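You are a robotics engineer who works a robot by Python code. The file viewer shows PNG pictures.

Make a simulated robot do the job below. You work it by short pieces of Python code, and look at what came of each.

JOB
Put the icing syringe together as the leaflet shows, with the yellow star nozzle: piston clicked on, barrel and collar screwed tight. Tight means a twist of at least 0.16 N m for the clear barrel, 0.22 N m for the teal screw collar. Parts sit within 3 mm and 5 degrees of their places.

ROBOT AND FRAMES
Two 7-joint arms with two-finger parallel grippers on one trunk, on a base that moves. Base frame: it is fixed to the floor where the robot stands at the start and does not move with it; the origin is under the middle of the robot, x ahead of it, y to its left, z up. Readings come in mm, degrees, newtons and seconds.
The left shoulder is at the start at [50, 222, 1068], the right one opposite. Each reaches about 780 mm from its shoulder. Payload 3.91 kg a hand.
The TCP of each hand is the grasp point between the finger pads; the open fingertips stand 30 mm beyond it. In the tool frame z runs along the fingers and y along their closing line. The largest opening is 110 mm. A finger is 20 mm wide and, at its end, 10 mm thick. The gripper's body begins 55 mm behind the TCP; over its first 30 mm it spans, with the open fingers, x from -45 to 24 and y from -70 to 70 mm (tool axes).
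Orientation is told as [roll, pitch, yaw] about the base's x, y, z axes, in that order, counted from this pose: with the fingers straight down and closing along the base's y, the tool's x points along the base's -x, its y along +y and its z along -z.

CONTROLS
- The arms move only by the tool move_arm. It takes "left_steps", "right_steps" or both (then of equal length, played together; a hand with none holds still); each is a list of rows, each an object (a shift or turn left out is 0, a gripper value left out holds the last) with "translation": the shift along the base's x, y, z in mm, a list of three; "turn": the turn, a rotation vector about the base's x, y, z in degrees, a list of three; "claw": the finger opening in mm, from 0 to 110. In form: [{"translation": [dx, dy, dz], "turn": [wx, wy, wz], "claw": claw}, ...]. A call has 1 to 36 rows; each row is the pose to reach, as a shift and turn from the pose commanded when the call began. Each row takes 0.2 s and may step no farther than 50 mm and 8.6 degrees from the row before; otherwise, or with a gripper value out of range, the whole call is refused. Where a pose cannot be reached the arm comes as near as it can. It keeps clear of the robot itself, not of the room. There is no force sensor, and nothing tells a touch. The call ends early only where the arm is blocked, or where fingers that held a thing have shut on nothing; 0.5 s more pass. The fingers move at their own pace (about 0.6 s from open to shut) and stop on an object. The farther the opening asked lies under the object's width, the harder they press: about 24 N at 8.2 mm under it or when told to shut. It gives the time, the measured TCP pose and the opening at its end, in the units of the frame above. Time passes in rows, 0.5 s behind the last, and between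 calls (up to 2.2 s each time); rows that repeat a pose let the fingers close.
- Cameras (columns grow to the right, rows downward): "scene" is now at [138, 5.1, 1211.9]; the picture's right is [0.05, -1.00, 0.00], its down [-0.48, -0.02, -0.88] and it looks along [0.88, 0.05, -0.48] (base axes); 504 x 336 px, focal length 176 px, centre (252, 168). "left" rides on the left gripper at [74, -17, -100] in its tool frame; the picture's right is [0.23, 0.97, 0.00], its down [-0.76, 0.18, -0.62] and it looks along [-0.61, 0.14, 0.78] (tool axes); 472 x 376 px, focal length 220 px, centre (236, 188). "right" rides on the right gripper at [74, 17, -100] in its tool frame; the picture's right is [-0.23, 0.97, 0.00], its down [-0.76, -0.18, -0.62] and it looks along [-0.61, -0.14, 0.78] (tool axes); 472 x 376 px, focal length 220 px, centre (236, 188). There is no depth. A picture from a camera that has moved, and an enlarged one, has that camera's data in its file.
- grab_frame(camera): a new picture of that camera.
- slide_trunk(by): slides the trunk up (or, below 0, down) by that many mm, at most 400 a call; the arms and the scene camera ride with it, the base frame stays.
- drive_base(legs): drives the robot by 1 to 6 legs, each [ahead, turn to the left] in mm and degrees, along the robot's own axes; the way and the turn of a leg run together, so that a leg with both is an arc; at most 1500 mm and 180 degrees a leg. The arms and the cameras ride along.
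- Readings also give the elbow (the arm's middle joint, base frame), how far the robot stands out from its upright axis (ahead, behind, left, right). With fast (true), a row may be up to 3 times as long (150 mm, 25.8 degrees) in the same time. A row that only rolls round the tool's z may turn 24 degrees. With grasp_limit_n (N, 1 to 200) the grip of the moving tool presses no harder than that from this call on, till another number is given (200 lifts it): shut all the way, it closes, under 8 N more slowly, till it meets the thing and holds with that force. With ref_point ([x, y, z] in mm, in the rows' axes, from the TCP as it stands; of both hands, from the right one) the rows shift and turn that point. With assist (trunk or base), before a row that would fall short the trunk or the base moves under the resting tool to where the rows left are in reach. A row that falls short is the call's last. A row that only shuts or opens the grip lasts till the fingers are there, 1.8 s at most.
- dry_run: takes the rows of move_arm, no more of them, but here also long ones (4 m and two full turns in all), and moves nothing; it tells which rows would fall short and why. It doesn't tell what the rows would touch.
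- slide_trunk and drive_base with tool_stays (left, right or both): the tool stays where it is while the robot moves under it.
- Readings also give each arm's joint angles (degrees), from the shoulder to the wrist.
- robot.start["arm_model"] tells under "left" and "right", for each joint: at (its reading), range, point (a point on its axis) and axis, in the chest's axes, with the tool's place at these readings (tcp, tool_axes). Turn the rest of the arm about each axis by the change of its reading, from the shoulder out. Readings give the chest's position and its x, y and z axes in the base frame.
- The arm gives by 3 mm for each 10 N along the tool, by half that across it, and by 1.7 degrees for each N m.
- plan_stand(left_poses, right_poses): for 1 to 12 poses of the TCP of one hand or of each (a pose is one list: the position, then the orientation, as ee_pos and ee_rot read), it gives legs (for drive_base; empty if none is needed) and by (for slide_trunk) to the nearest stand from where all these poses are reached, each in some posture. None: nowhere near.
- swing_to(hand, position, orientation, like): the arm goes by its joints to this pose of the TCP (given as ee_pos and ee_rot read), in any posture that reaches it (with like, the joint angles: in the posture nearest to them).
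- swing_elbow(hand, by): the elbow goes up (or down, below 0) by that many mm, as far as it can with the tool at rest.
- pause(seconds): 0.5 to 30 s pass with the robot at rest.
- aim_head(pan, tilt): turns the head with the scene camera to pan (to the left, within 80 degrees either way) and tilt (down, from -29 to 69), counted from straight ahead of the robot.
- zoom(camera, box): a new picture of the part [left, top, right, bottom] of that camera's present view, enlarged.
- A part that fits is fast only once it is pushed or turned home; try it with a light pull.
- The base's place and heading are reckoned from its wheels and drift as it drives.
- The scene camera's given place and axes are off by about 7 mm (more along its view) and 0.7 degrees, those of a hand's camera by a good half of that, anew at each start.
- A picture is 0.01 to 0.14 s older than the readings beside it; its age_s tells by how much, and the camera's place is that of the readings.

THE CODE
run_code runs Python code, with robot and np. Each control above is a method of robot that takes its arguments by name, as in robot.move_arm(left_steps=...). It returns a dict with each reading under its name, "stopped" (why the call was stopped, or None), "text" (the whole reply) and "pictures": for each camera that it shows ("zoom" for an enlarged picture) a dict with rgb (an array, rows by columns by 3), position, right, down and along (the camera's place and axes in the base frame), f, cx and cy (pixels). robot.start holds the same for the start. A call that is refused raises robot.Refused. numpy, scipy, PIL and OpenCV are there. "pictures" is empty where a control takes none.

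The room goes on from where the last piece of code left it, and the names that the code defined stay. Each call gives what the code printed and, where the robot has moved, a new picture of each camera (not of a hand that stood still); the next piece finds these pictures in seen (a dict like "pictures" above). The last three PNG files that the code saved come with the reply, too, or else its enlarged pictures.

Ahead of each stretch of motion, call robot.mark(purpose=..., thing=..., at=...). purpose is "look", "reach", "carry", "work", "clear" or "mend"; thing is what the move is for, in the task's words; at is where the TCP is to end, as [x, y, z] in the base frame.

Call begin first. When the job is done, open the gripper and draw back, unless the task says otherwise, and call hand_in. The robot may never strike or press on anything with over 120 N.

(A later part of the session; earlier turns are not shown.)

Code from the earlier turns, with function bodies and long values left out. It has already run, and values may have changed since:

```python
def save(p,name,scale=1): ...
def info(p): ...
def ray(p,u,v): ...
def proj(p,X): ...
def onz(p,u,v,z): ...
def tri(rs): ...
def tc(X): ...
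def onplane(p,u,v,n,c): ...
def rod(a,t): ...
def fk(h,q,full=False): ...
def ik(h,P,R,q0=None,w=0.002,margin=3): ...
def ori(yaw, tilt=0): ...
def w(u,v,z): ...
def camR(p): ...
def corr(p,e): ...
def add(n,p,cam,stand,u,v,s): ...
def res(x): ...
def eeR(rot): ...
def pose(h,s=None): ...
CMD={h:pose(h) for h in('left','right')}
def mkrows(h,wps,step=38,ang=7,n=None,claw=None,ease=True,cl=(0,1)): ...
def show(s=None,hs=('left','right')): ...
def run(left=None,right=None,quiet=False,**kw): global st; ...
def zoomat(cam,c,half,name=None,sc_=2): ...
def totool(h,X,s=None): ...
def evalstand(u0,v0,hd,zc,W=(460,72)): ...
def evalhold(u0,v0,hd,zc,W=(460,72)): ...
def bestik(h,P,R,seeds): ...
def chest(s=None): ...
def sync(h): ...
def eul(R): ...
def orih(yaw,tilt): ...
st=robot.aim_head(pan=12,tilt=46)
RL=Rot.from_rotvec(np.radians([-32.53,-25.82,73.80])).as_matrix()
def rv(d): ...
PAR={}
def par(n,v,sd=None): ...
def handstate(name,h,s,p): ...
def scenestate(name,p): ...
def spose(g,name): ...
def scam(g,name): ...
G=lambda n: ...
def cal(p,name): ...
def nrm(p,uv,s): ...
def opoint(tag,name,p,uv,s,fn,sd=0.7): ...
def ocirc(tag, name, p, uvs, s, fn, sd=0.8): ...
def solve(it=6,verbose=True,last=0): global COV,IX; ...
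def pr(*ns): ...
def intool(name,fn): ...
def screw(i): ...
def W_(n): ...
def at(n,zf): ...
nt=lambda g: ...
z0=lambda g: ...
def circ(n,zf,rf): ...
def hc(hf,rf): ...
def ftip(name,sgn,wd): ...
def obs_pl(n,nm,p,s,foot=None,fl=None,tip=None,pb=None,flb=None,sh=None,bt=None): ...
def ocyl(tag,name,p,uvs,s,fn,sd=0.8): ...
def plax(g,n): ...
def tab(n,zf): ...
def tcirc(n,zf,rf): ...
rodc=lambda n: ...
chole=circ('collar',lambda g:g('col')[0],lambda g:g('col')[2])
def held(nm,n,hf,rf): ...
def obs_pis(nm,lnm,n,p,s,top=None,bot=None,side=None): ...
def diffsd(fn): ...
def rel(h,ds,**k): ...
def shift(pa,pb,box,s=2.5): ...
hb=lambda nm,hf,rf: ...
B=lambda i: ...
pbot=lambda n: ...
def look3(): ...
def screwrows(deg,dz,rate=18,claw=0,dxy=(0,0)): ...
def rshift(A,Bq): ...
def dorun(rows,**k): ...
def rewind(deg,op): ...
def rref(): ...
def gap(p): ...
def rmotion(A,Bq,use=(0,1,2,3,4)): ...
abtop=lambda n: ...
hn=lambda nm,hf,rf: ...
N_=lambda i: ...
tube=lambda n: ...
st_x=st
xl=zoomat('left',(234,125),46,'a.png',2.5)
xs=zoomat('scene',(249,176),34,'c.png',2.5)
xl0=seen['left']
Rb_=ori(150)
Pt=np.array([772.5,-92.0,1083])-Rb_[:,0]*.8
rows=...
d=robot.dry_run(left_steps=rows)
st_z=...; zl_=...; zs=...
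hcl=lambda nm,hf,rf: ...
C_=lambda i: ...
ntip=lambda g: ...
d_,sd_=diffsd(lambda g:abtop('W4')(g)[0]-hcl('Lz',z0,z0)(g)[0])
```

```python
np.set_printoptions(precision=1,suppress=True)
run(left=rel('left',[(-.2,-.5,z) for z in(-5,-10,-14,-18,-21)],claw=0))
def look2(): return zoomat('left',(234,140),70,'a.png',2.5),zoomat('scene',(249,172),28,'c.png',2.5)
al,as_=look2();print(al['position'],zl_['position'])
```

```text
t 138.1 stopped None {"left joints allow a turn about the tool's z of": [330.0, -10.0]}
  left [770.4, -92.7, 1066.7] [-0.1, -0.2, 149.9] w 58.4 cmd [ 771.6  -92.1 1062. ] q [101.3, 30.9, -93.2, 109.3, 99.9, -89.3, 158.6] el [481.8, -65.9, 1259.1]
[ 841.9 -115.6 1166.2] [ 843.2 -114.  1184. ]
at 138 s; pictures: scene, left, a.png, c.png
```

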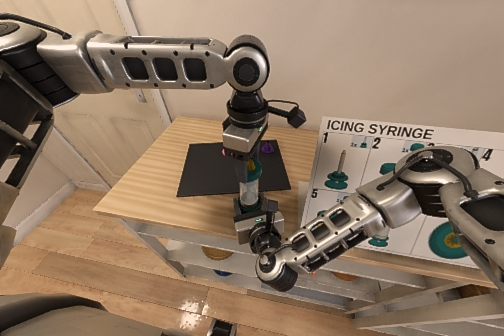

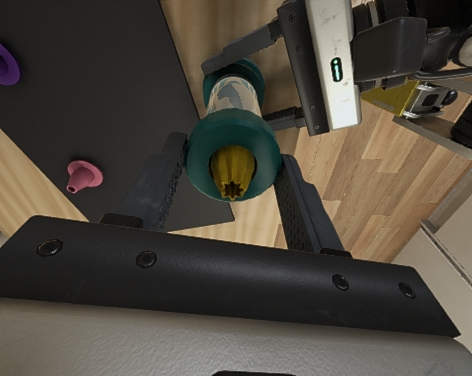

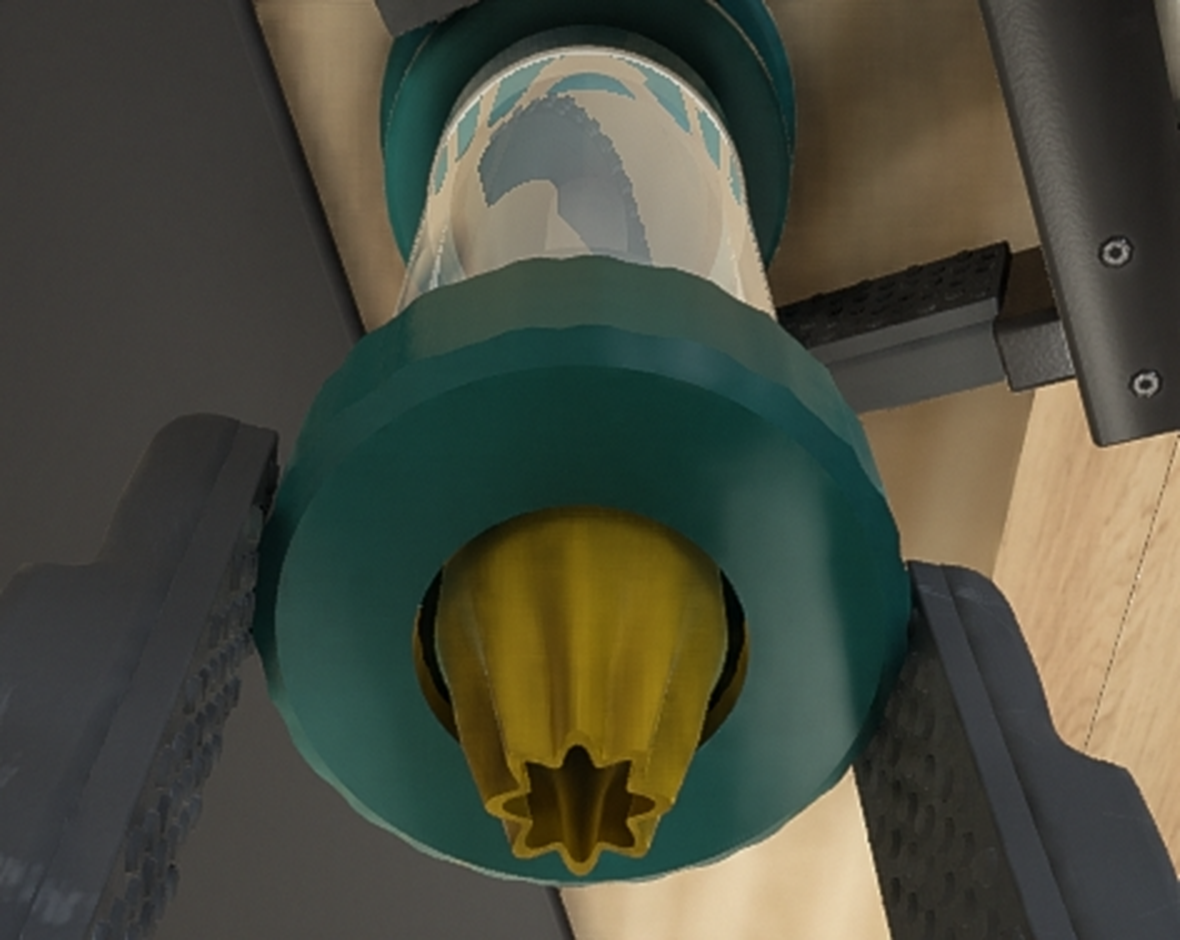

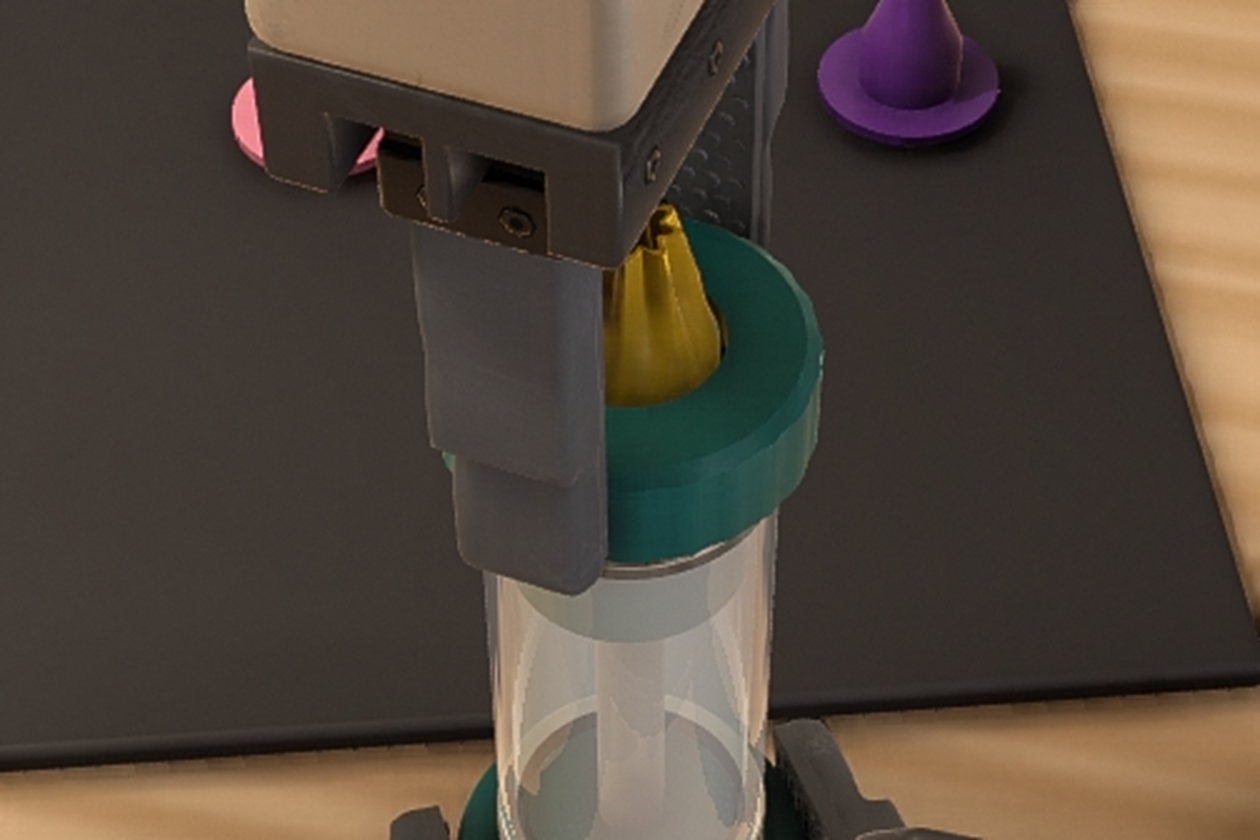

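```python
robot.mark(purpose='work',thing='teal screw collar',at=[772,-92,1058])
ref1=rref()
rows=screwrows(320,-.6,rate=20,dxy=(-.4,0));off=CMD['left'][1][:,0]*.9
for r_ in rows: r_['translation']=(np.array(r_['translation'])+off-rv(r_['turn'])@off).tolist()
run(left=rows)
al,as_=look2();print(al['position'],rmotion(ref1,rref()),'cmd',eul(CMD['left'][1]));show(hs=['right'])
```

```text
t 141.9 stopped None {"left joints allow a turn about the tool's z of": [10.0, -330.0]}
  left [770.7, -93.7, 1065.0] [-0.3, -0.1, -169.8] w 58.4 cmd [ 771.1  -92.7 1061.4] q [91.3, 30.5, -82.4, 109.7, 93.6, -97.6, -159.6] el [488.1, -63.1, 1215.8]
[ 841.3  -64.9 1162.6] 4 patches shift [-0.09, -0.17, 0.1] turn [0.07, -0.02, -0.06] resid 0.35 -> twist 0.03 Nm cmd [  -0.   -0. -170.]
t 141.9 stopped None {"left joints allow a turn about the tool's z of": [10.0, -330.0]}
  right [774.5, -107.0, 916.2] [0.6, 72.3, -82.4] w 64.2 cmd [ 772.6 -106.9  917.4] q [78.3, 2.0, -131.5, 113.1, -12.6, -86.5, -58.2] el [1032.7, -243.0, 1136.1]
at 142 s; pictures: scene, left, a.png, c.png
```

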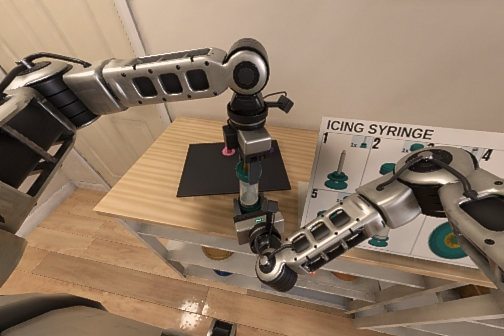

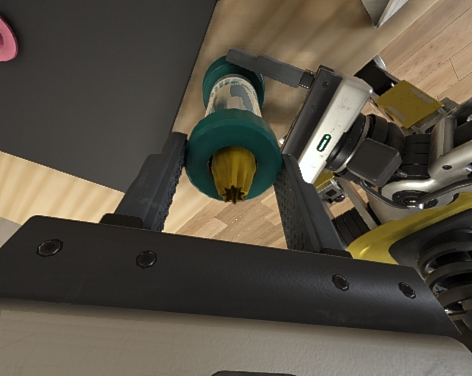

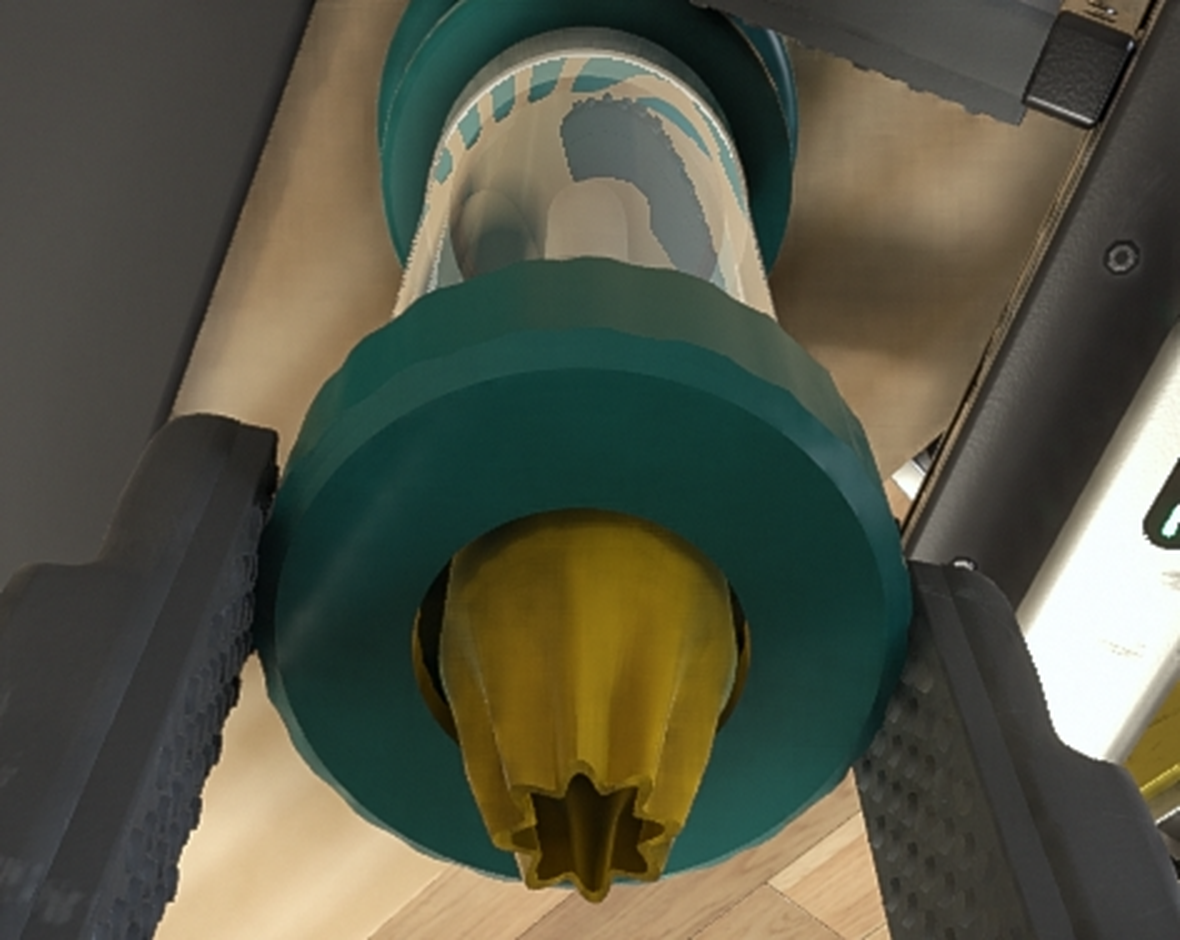

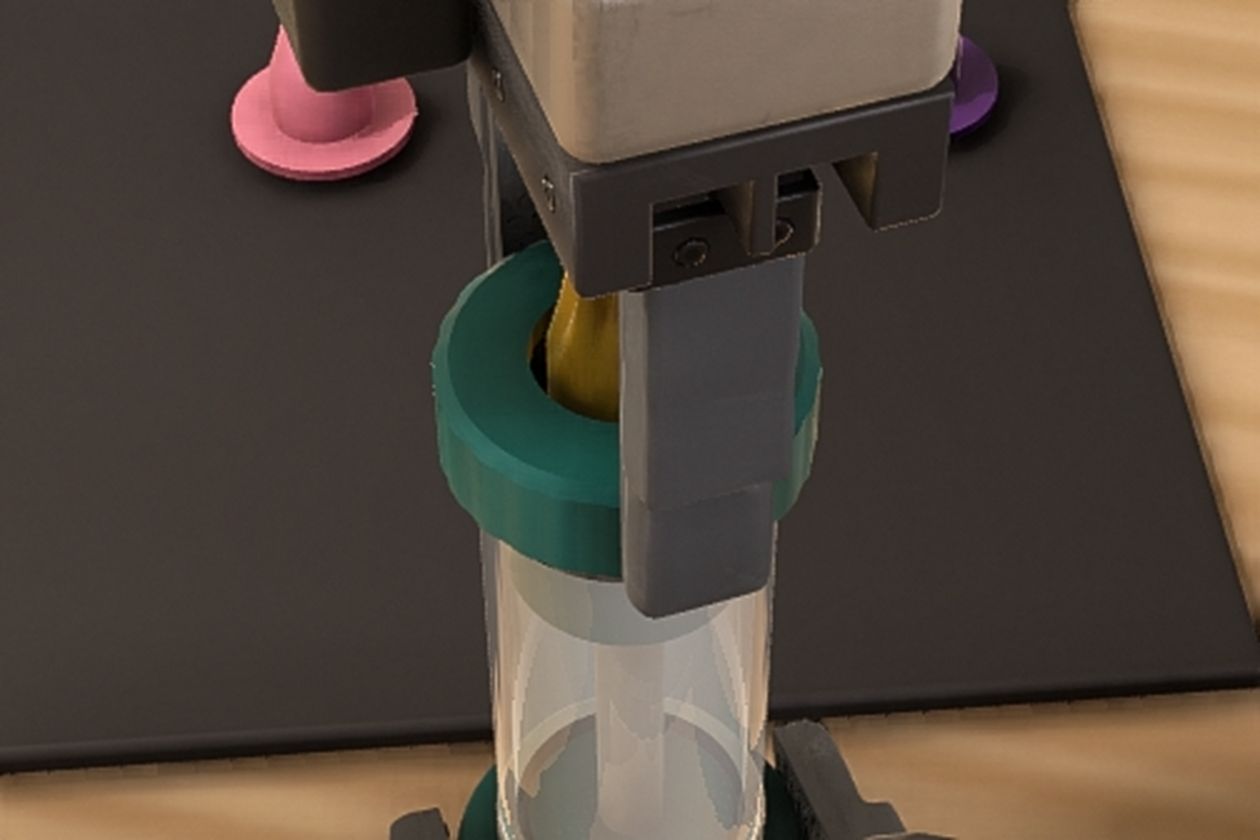

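```python
def rewind(deg,op,dxy=(0,0),dz=0):
    rows=[{'claw':op}]+screwrows(-deg,dz,rate=23,claw=op,dxy=dxy);rows.append(dict(rows[-1],claw=0))
    return run(left=rows)
rewind(320,73,dxy=(.6,.3))
ref1=rref();bl,bs=look2()
run(left=screwrows(320,-2.8,rate=20))
al,as_=look2();print(al['position'],rmotion(ref1,rref()),'cmd',eul(CMD['left'][1]),eul(camR(al)@RL.T));show(hs=['right']);save(bl,'b.png',2.5)
```

```text
t 146.6 stopped None {"left joints allow a turn about the tool's z of": [330.0, -10.0]}
  left [771.5, -93.2, 1062.3] [0.0, 0.1, 149.9] w 58.0 cmd [ 771.7  -92.4 1061.4] q [101.3, 31.0, -94.3, 109.4, 99.7, -88.3, 158.7] el [483.1, -66.0, 1258.3]
t 150.4 stopped None {"left joints allow a turn about the tool's z of": [10.0, -330.0]}
  left [772.1, -92.5, 1059.9] [-0.1, -0.3, -170.0] w 58.1 cmd [ 771.7  -92.4 1058.6] q [90.5, 30.5, -83.1, 109.4, 92.8, -96.9, -160.1] el [492.9, -64.3, 1214.5]
[ 841.5  -63.5 1158.6] 4 patches shift [0.14, 0.12, 0.12] turn [0.01, 0.14, -0.08] resid 0.37 -> twist 0.05 Nm cmd [  -0.   -0. -170.] [  -0.2   -0.3 -169.9]
t 150.4 stopped None {"left joints allow a turn about the tool's z of": [10.0, -330.0]}
  right [774.6, -106.6, 916.3] [0.0, 72.2, -83.1] w 64.2 cmd [ 772.6 -106.9  917.4] q [77.5, 2.4, -131.3, 112.6, -13.3, -86.1, -58.5] el [1032.5, -248.6, 1134.6]
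at 150 s; pictures: scene, left, a.png, c.png, b.png
```

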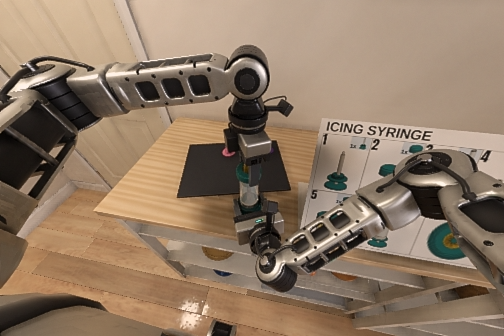

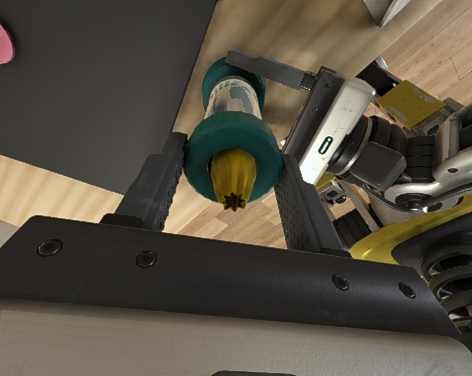

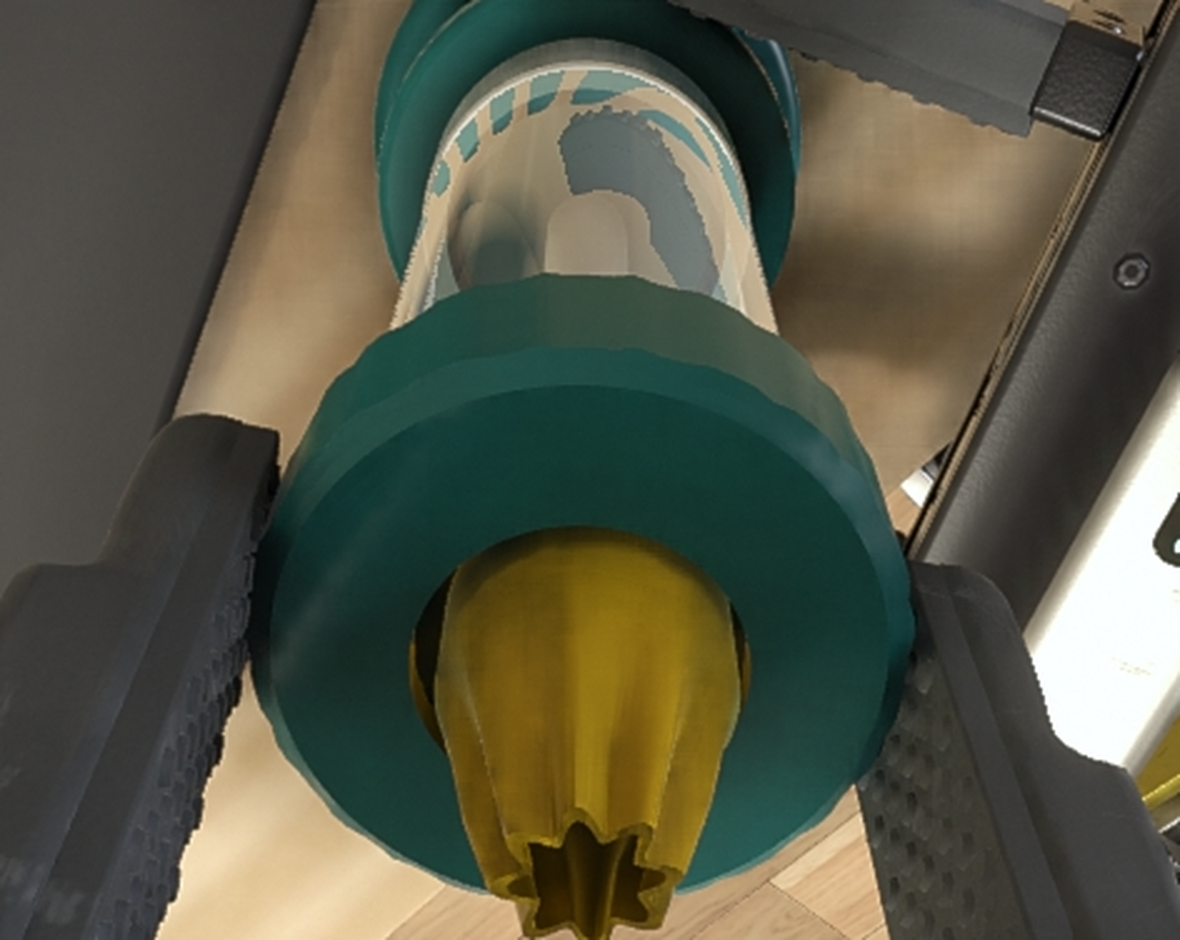

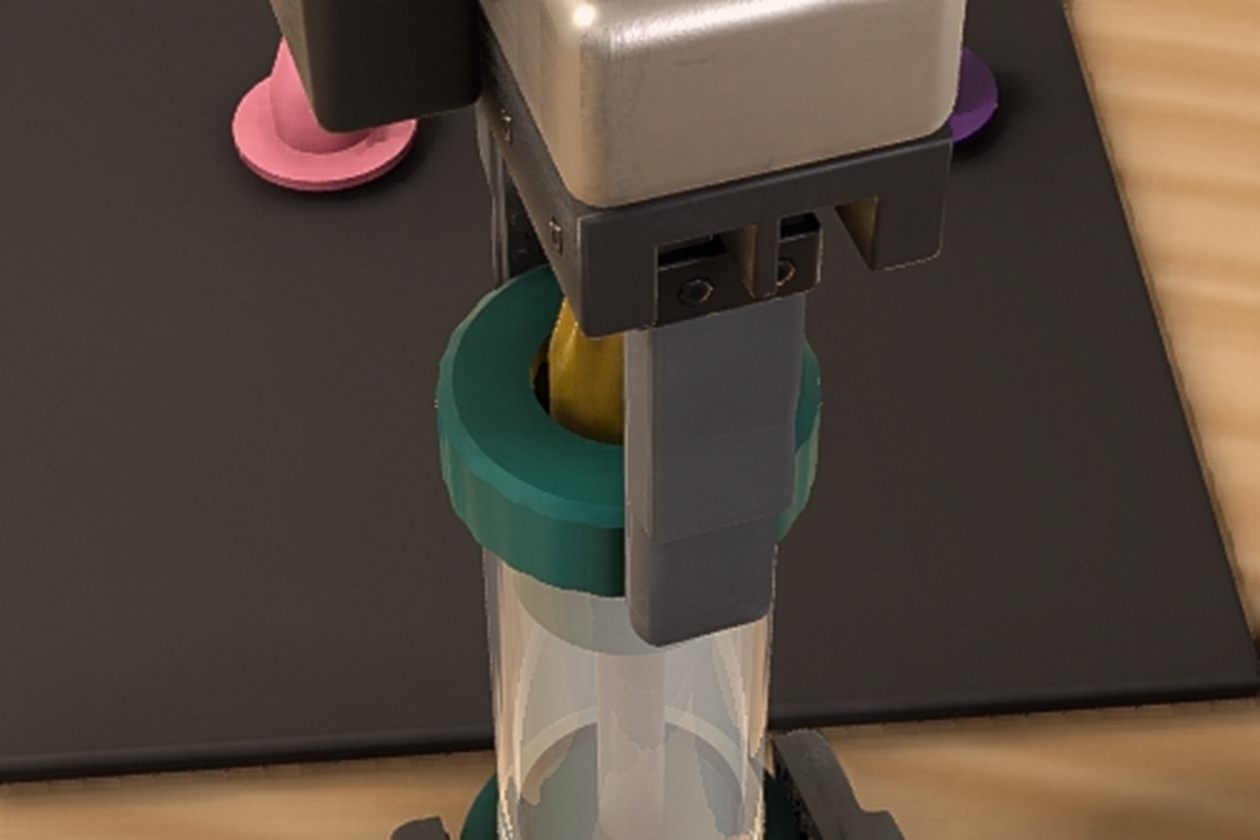

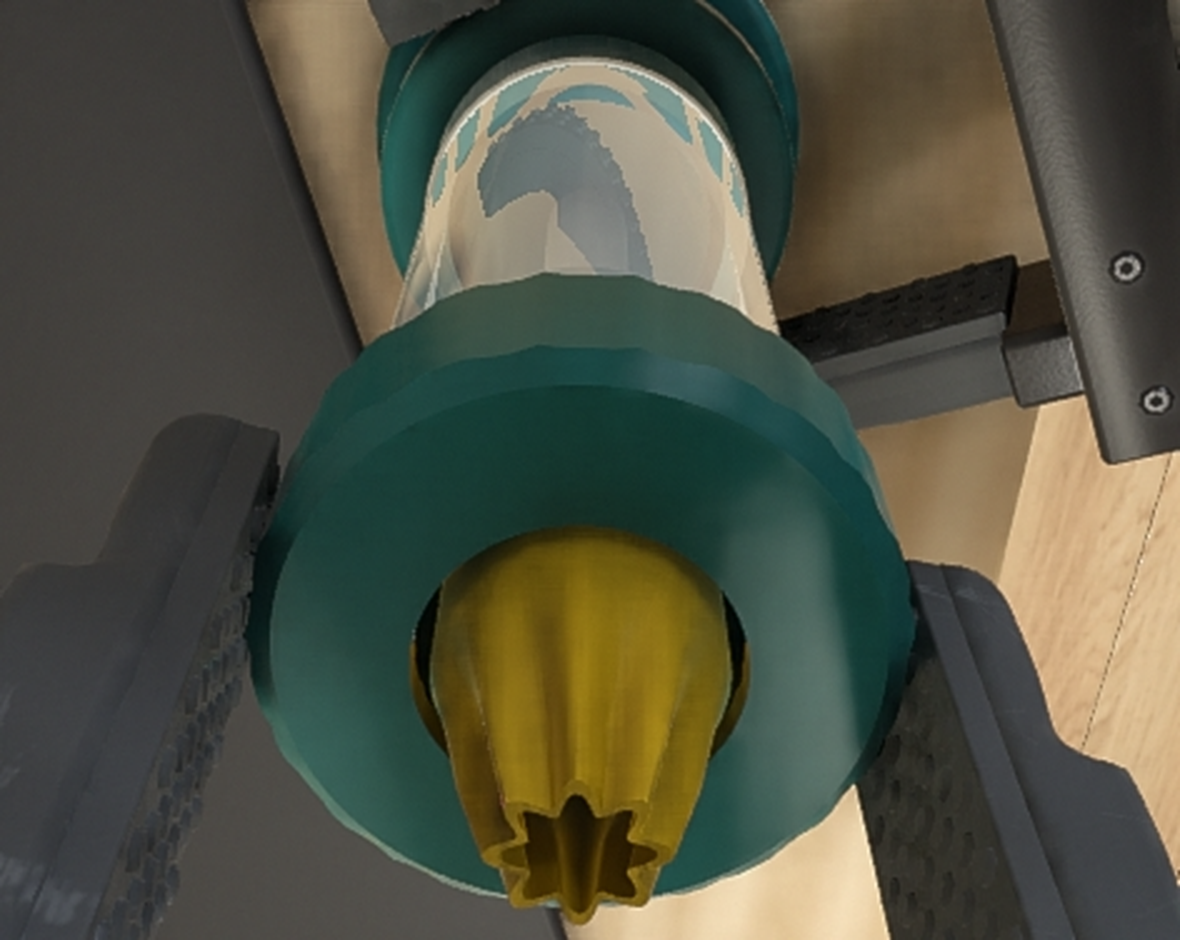

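```python
import re
def twist():
    s_=rmotion(ref1,rref(),(0,1,2,4));q=robot.grab_frame(camera='left')['pictures']['left']
    lag=np.mean([(y-eul(CMD['left'][1])[2]+180)%360-180 for y in(st['left_ee_rot'][2],eul(camR(q)@RL.T)[2])])
    t=float(re.search(r'twist (\S+)',s_).group(1));print('   yaw',round(eul(CMD['left'][1])[2]),s_,'| left lag %.2f -> %.2f Nm'%(lag,lag/1.7));return t,lag/1.7
rewind(320,73)
ref1=rref();bl,bs=look2()
run(left=screwrows(190,-1.6,rate=20));done=190;t,tl_=twist()
while max(t,tl_-.08)<.12 and done<320:
    a=min(35,320-done);run(left=screwrows(a,-a/120,rate=14),quiet=True);done+=a;t,tl_=twist()
show();al,as_=look2();save(bl,'b.png',2.5)
```

```text
t 155.1 stopped None {"left joints allow a turn about the tool's z of": [330.0, -10.0]}
  left [772.2, -92.9, 1059.6] [0.1, -0.1, 150.0] w 58.0 cmd [ 771.7  -92.4 1058.6] q [99.7, 30.8, -92.9, 109.4, 98.6, -89.3, 159.1] el [487.8, -67.7, 1249.1]
t 157.9 stopped None {"left joints allow a turn about the tool's z of": [140.0, -200.0]}
  left [771.2, -92.8, 1057.5] [-0.2, 0.1, -40.2] w 58.2 cmd [ 771.7  -92.4 1057. ] q [94.0, 30.8, -86.8, 109.4, 95.1, -94.0, -30.6] el [482.2, -63.7, 1226.4]
   yaw -40 4 patches shift [-0.71, -0.25, 0.45] turn [-0.09, -0.09, -0.24] resid 0.45 -> twist 0.14 Nm | left lag -0.15 -> -0.09 Nm
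t 157.9 stopped None {"left joints allow a turn about the tool's z of": [140.0, -200.0]}
  left [771.2, -92.8, 1057.5] [-0.2, 0.1, -40.2] w 58.2 cmd [ 771.7  -92.4 1057. ] q [94.0, 30.8, -86.8, 109.4, 95.1, -94.0, -30.6] el [482.2, -63.7, 1226.4]
  right [774.4, -106.8, 916.2] [0.3, 72.3, -82.7] w 64.2 cmd [ 772.6 -106.9  917.4] q [77.9, 2.4, -131.0, 113.1, -13.0, -86.4, -58.8] el [1033.7, -244.7, 1133.2]
at 158 s; pictures: scene, left, a.png, c.png, b.png
```

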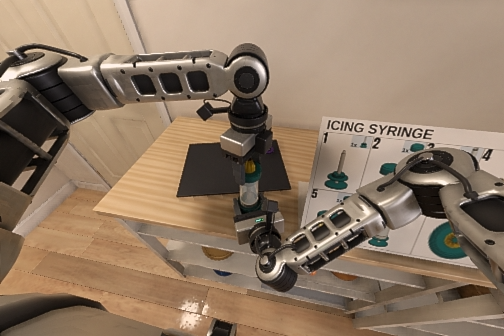

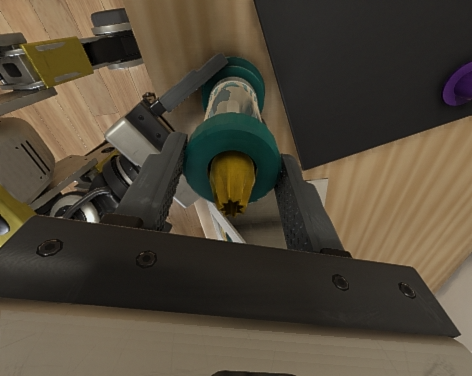

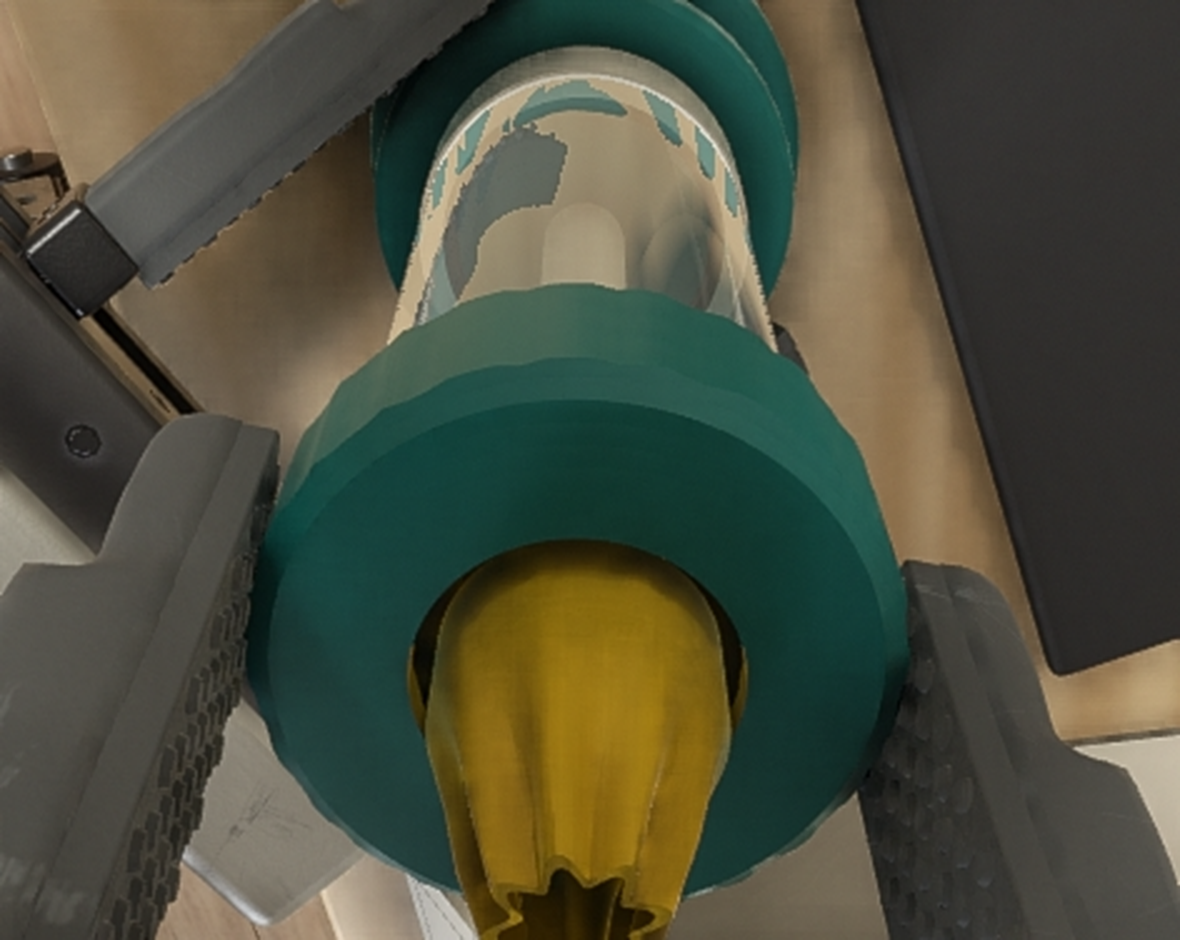

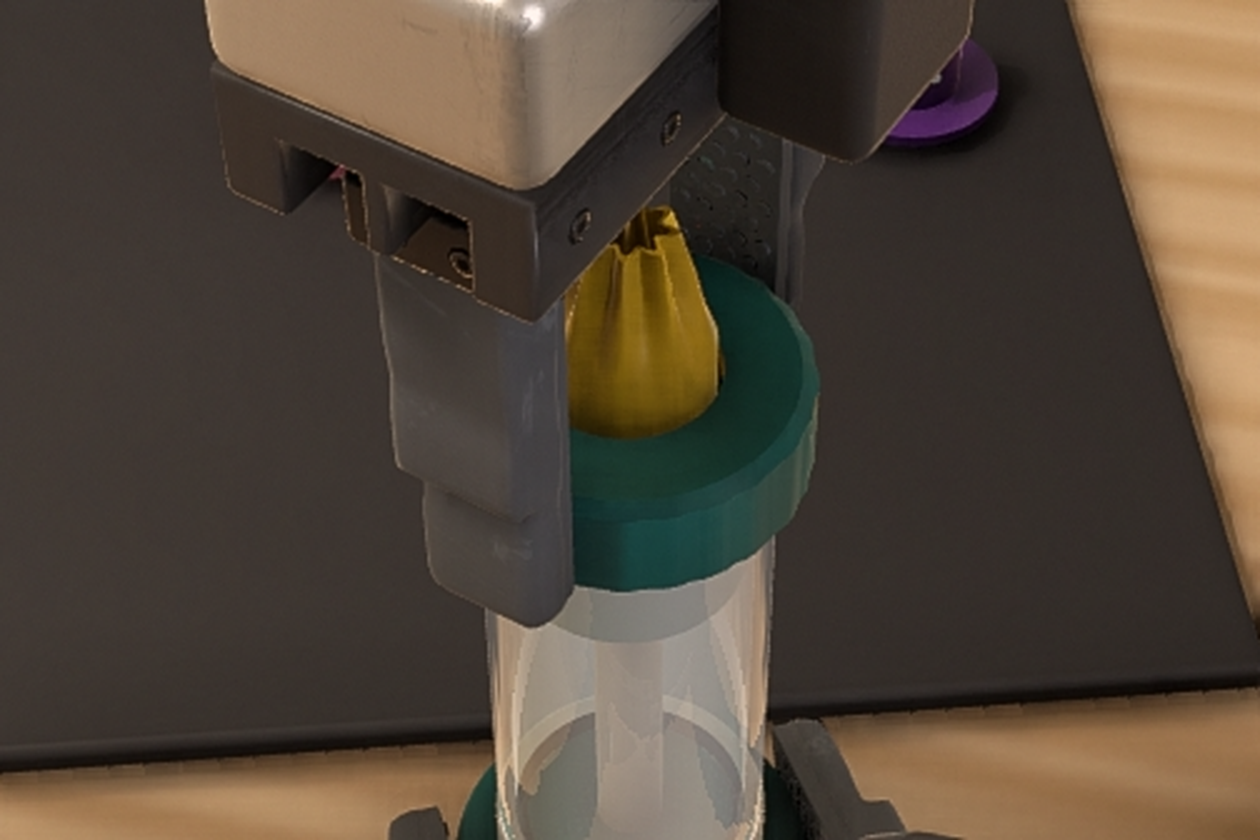

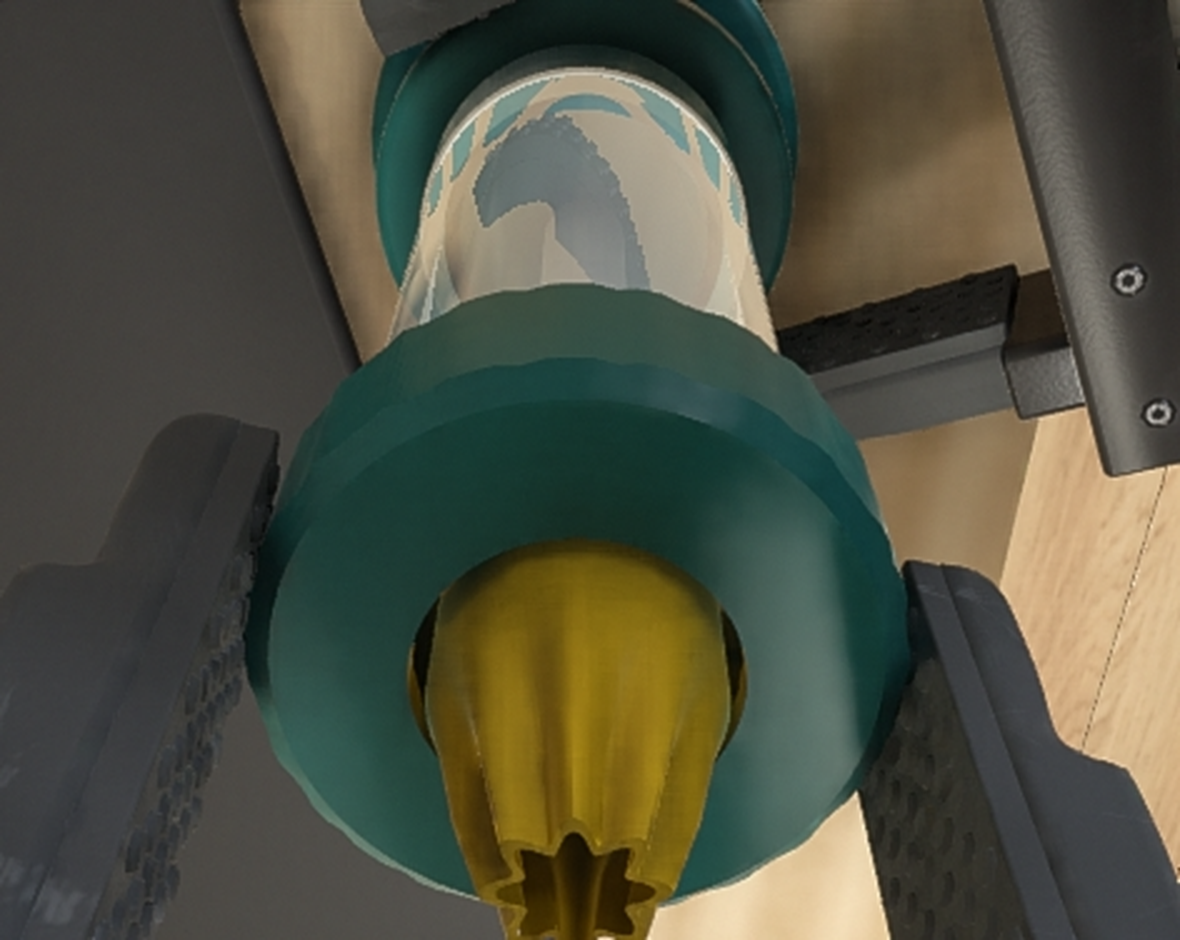

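```python
tl_=0
while tl_<.15 and done<325:
    a=min(45,325-done);run(left=screwrows(a,-a/130,rate=15),quiet=True);done+=a;t,tl_=twist()
show();al,as_=look2()
```

```text
yaw -85 3 patches shift [-0.07, -0.25, 0.25] turn [0.05, 0.19, -0.12] resid 0.46 -> twist 0.07 Nm | left lag 0.06 -> 0.04 Nm
   yaw -130 3 patches shift [-0.02, -0.01, 0.04] turn [-0.02, -0.0, -0.08] resid 0.09 -> twist 0.04 Nm | left lag -0.16 -> -0.10 Nm
   yaw -175 3 patches shift [0.01, 0.12, -0.19] turn [-0.0, -0.1, 0.03] resid 0.25 -> twist -0.02 Nm | left lag -0.32 -> -0.19 Nm
t 161.4 stopped None {"left joints allow a turn about the tool's z of": [0.0, -340.0]}
  left [771.9, -91.0, 1056.5] [0.0, 0.0, -175.3] w 58.2 cmd [ 771.7  -92.4 1056. ] q [90.3, 30.8, -83.3, 109.7, 92.6, -96.3, -165.5] el [483.4, -61.2, 1213.9]
  right [774.0, -106.8, 916.1] [1.1, 72.1, -81.9] w 64.2 cmd [ 772.6 -106.9  917.4] q [77.5, 2.2, -131.2, 112.6, -13.1, -86.3, -58.8] el [1033.6, -244.7, 1133.2]
at 161 s; pictures: scene, left, a.png, c.png
```

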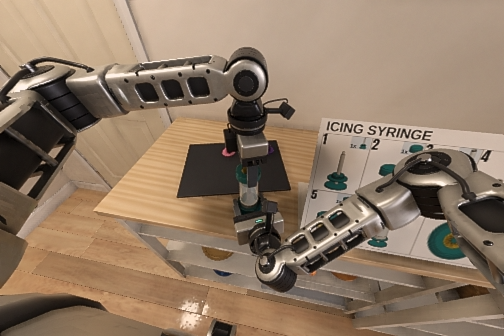

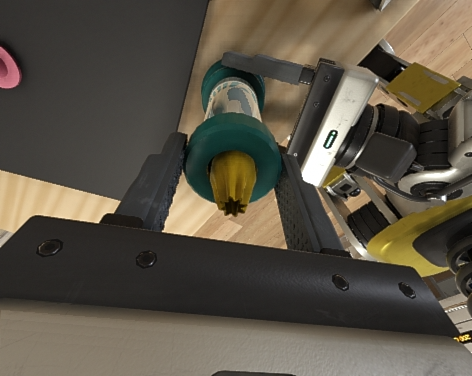

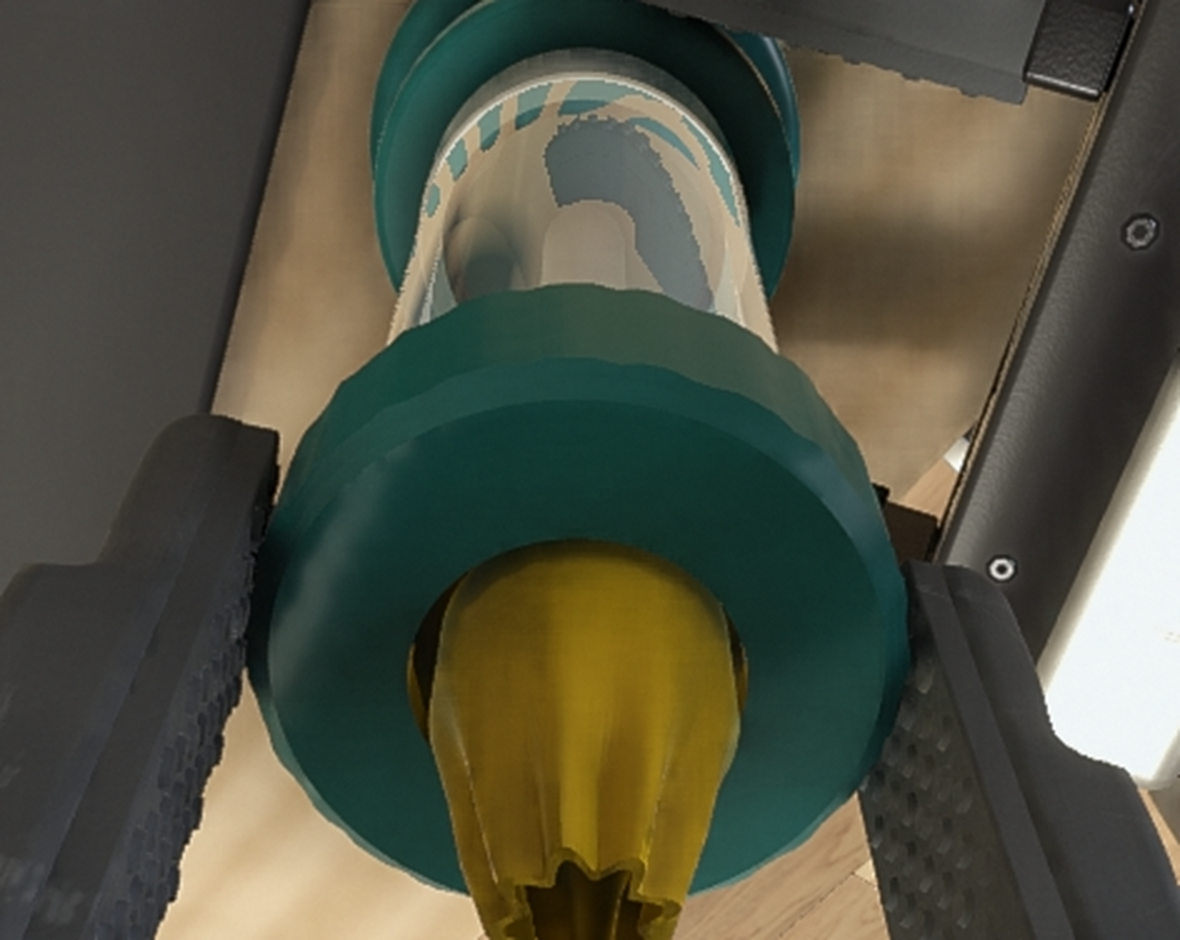

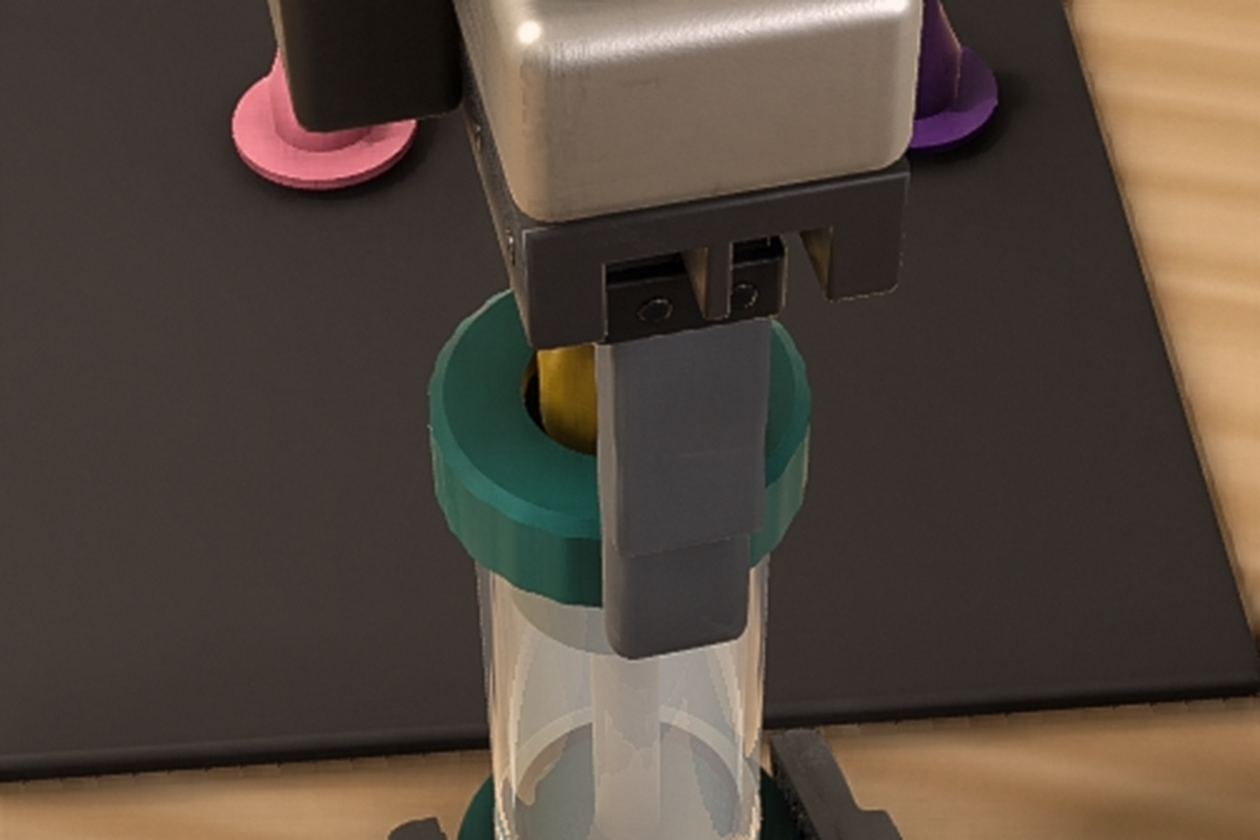

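```python
rewind(235,73)
ref1=rref();bl,bs=look2()
run(left=screwrows(105,-.85,rate=18));done=105;t,tl_=twist()
while min(t,tl_)<.1 and done<225:
    a=min(25,230-done);run(left=screwrows(a,-a/130,rate=12),quiet=True);done+=a;t,tl_=twist()
show();al,as_=look2();save(bl,'b.png',2.5)
```

```text
t 165.5 stopped None {"left joints allow a turn about the tool's z of": [240.0, -100.0]}
  left [772.2, -91.0, 1056.5] [0.0, -0.3, 60.0] w 58.6 cmd [ 771.7  -92.4 1056. ] q [96.7, 31.1, -89.9, 109.8, 96.3, -91.3, 69.6] el [484.5, -63.9, 1236.2]
t 167.3 stopped None {"left joints allow a turn about the tool's z of": [130.0, -210.0]}
  left [770.9, -93.2, 1055.2] [-0.3, -0.4, -44.9] w 58.6 cmd [ 771.7  -92.4 1055.1] q [93.7, 31.0, -86.8, 109.5, 95.0, -93.6, -35.5] el [485.2, -66.5, 1226.7]
   yaw -45 3 patches shift [0.01, 0.2, 0.04] turn [-0.02, -0.07, -0.1] resid 0.10 -> twist 0.06 Nm | left lag 0.09 -> 0.05 Nm
   yaw -70 3 patches shift [0.12, -0.09, 0.07] turn [-0.09, -0.04, -0.5] resid 0.08 -> twist 0.30 Nm | left lag 0.40 -> 0.24 Nm
t 168.5 stopped None {"left joints allow a turn about the tool's z of": [110.0, -230.0]}
  left [770.7, -92.7, 1055.1] [0.0, -0.3, -69.6] w 57.8 cmd [ 771.7  -92.4 1054.9] q [92.6, 31.0, -85.6, 109.4, 94.3, -94.5, -60.2] el [485.2, -64.8, 1221.1]
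  right [774.4, -106.9, 916.2] [0.6, 72.2, -82.9] w 64.2 cmd [ 772.6 -106.9  917.4] q [77.7, 2.3, -130.8, 113.1, -12.6, -86.8, -59.0] el [1034.0, -245.3, 1133.5]
at 168 s; pictures: scene, left, a.png, c.png, b.png
```

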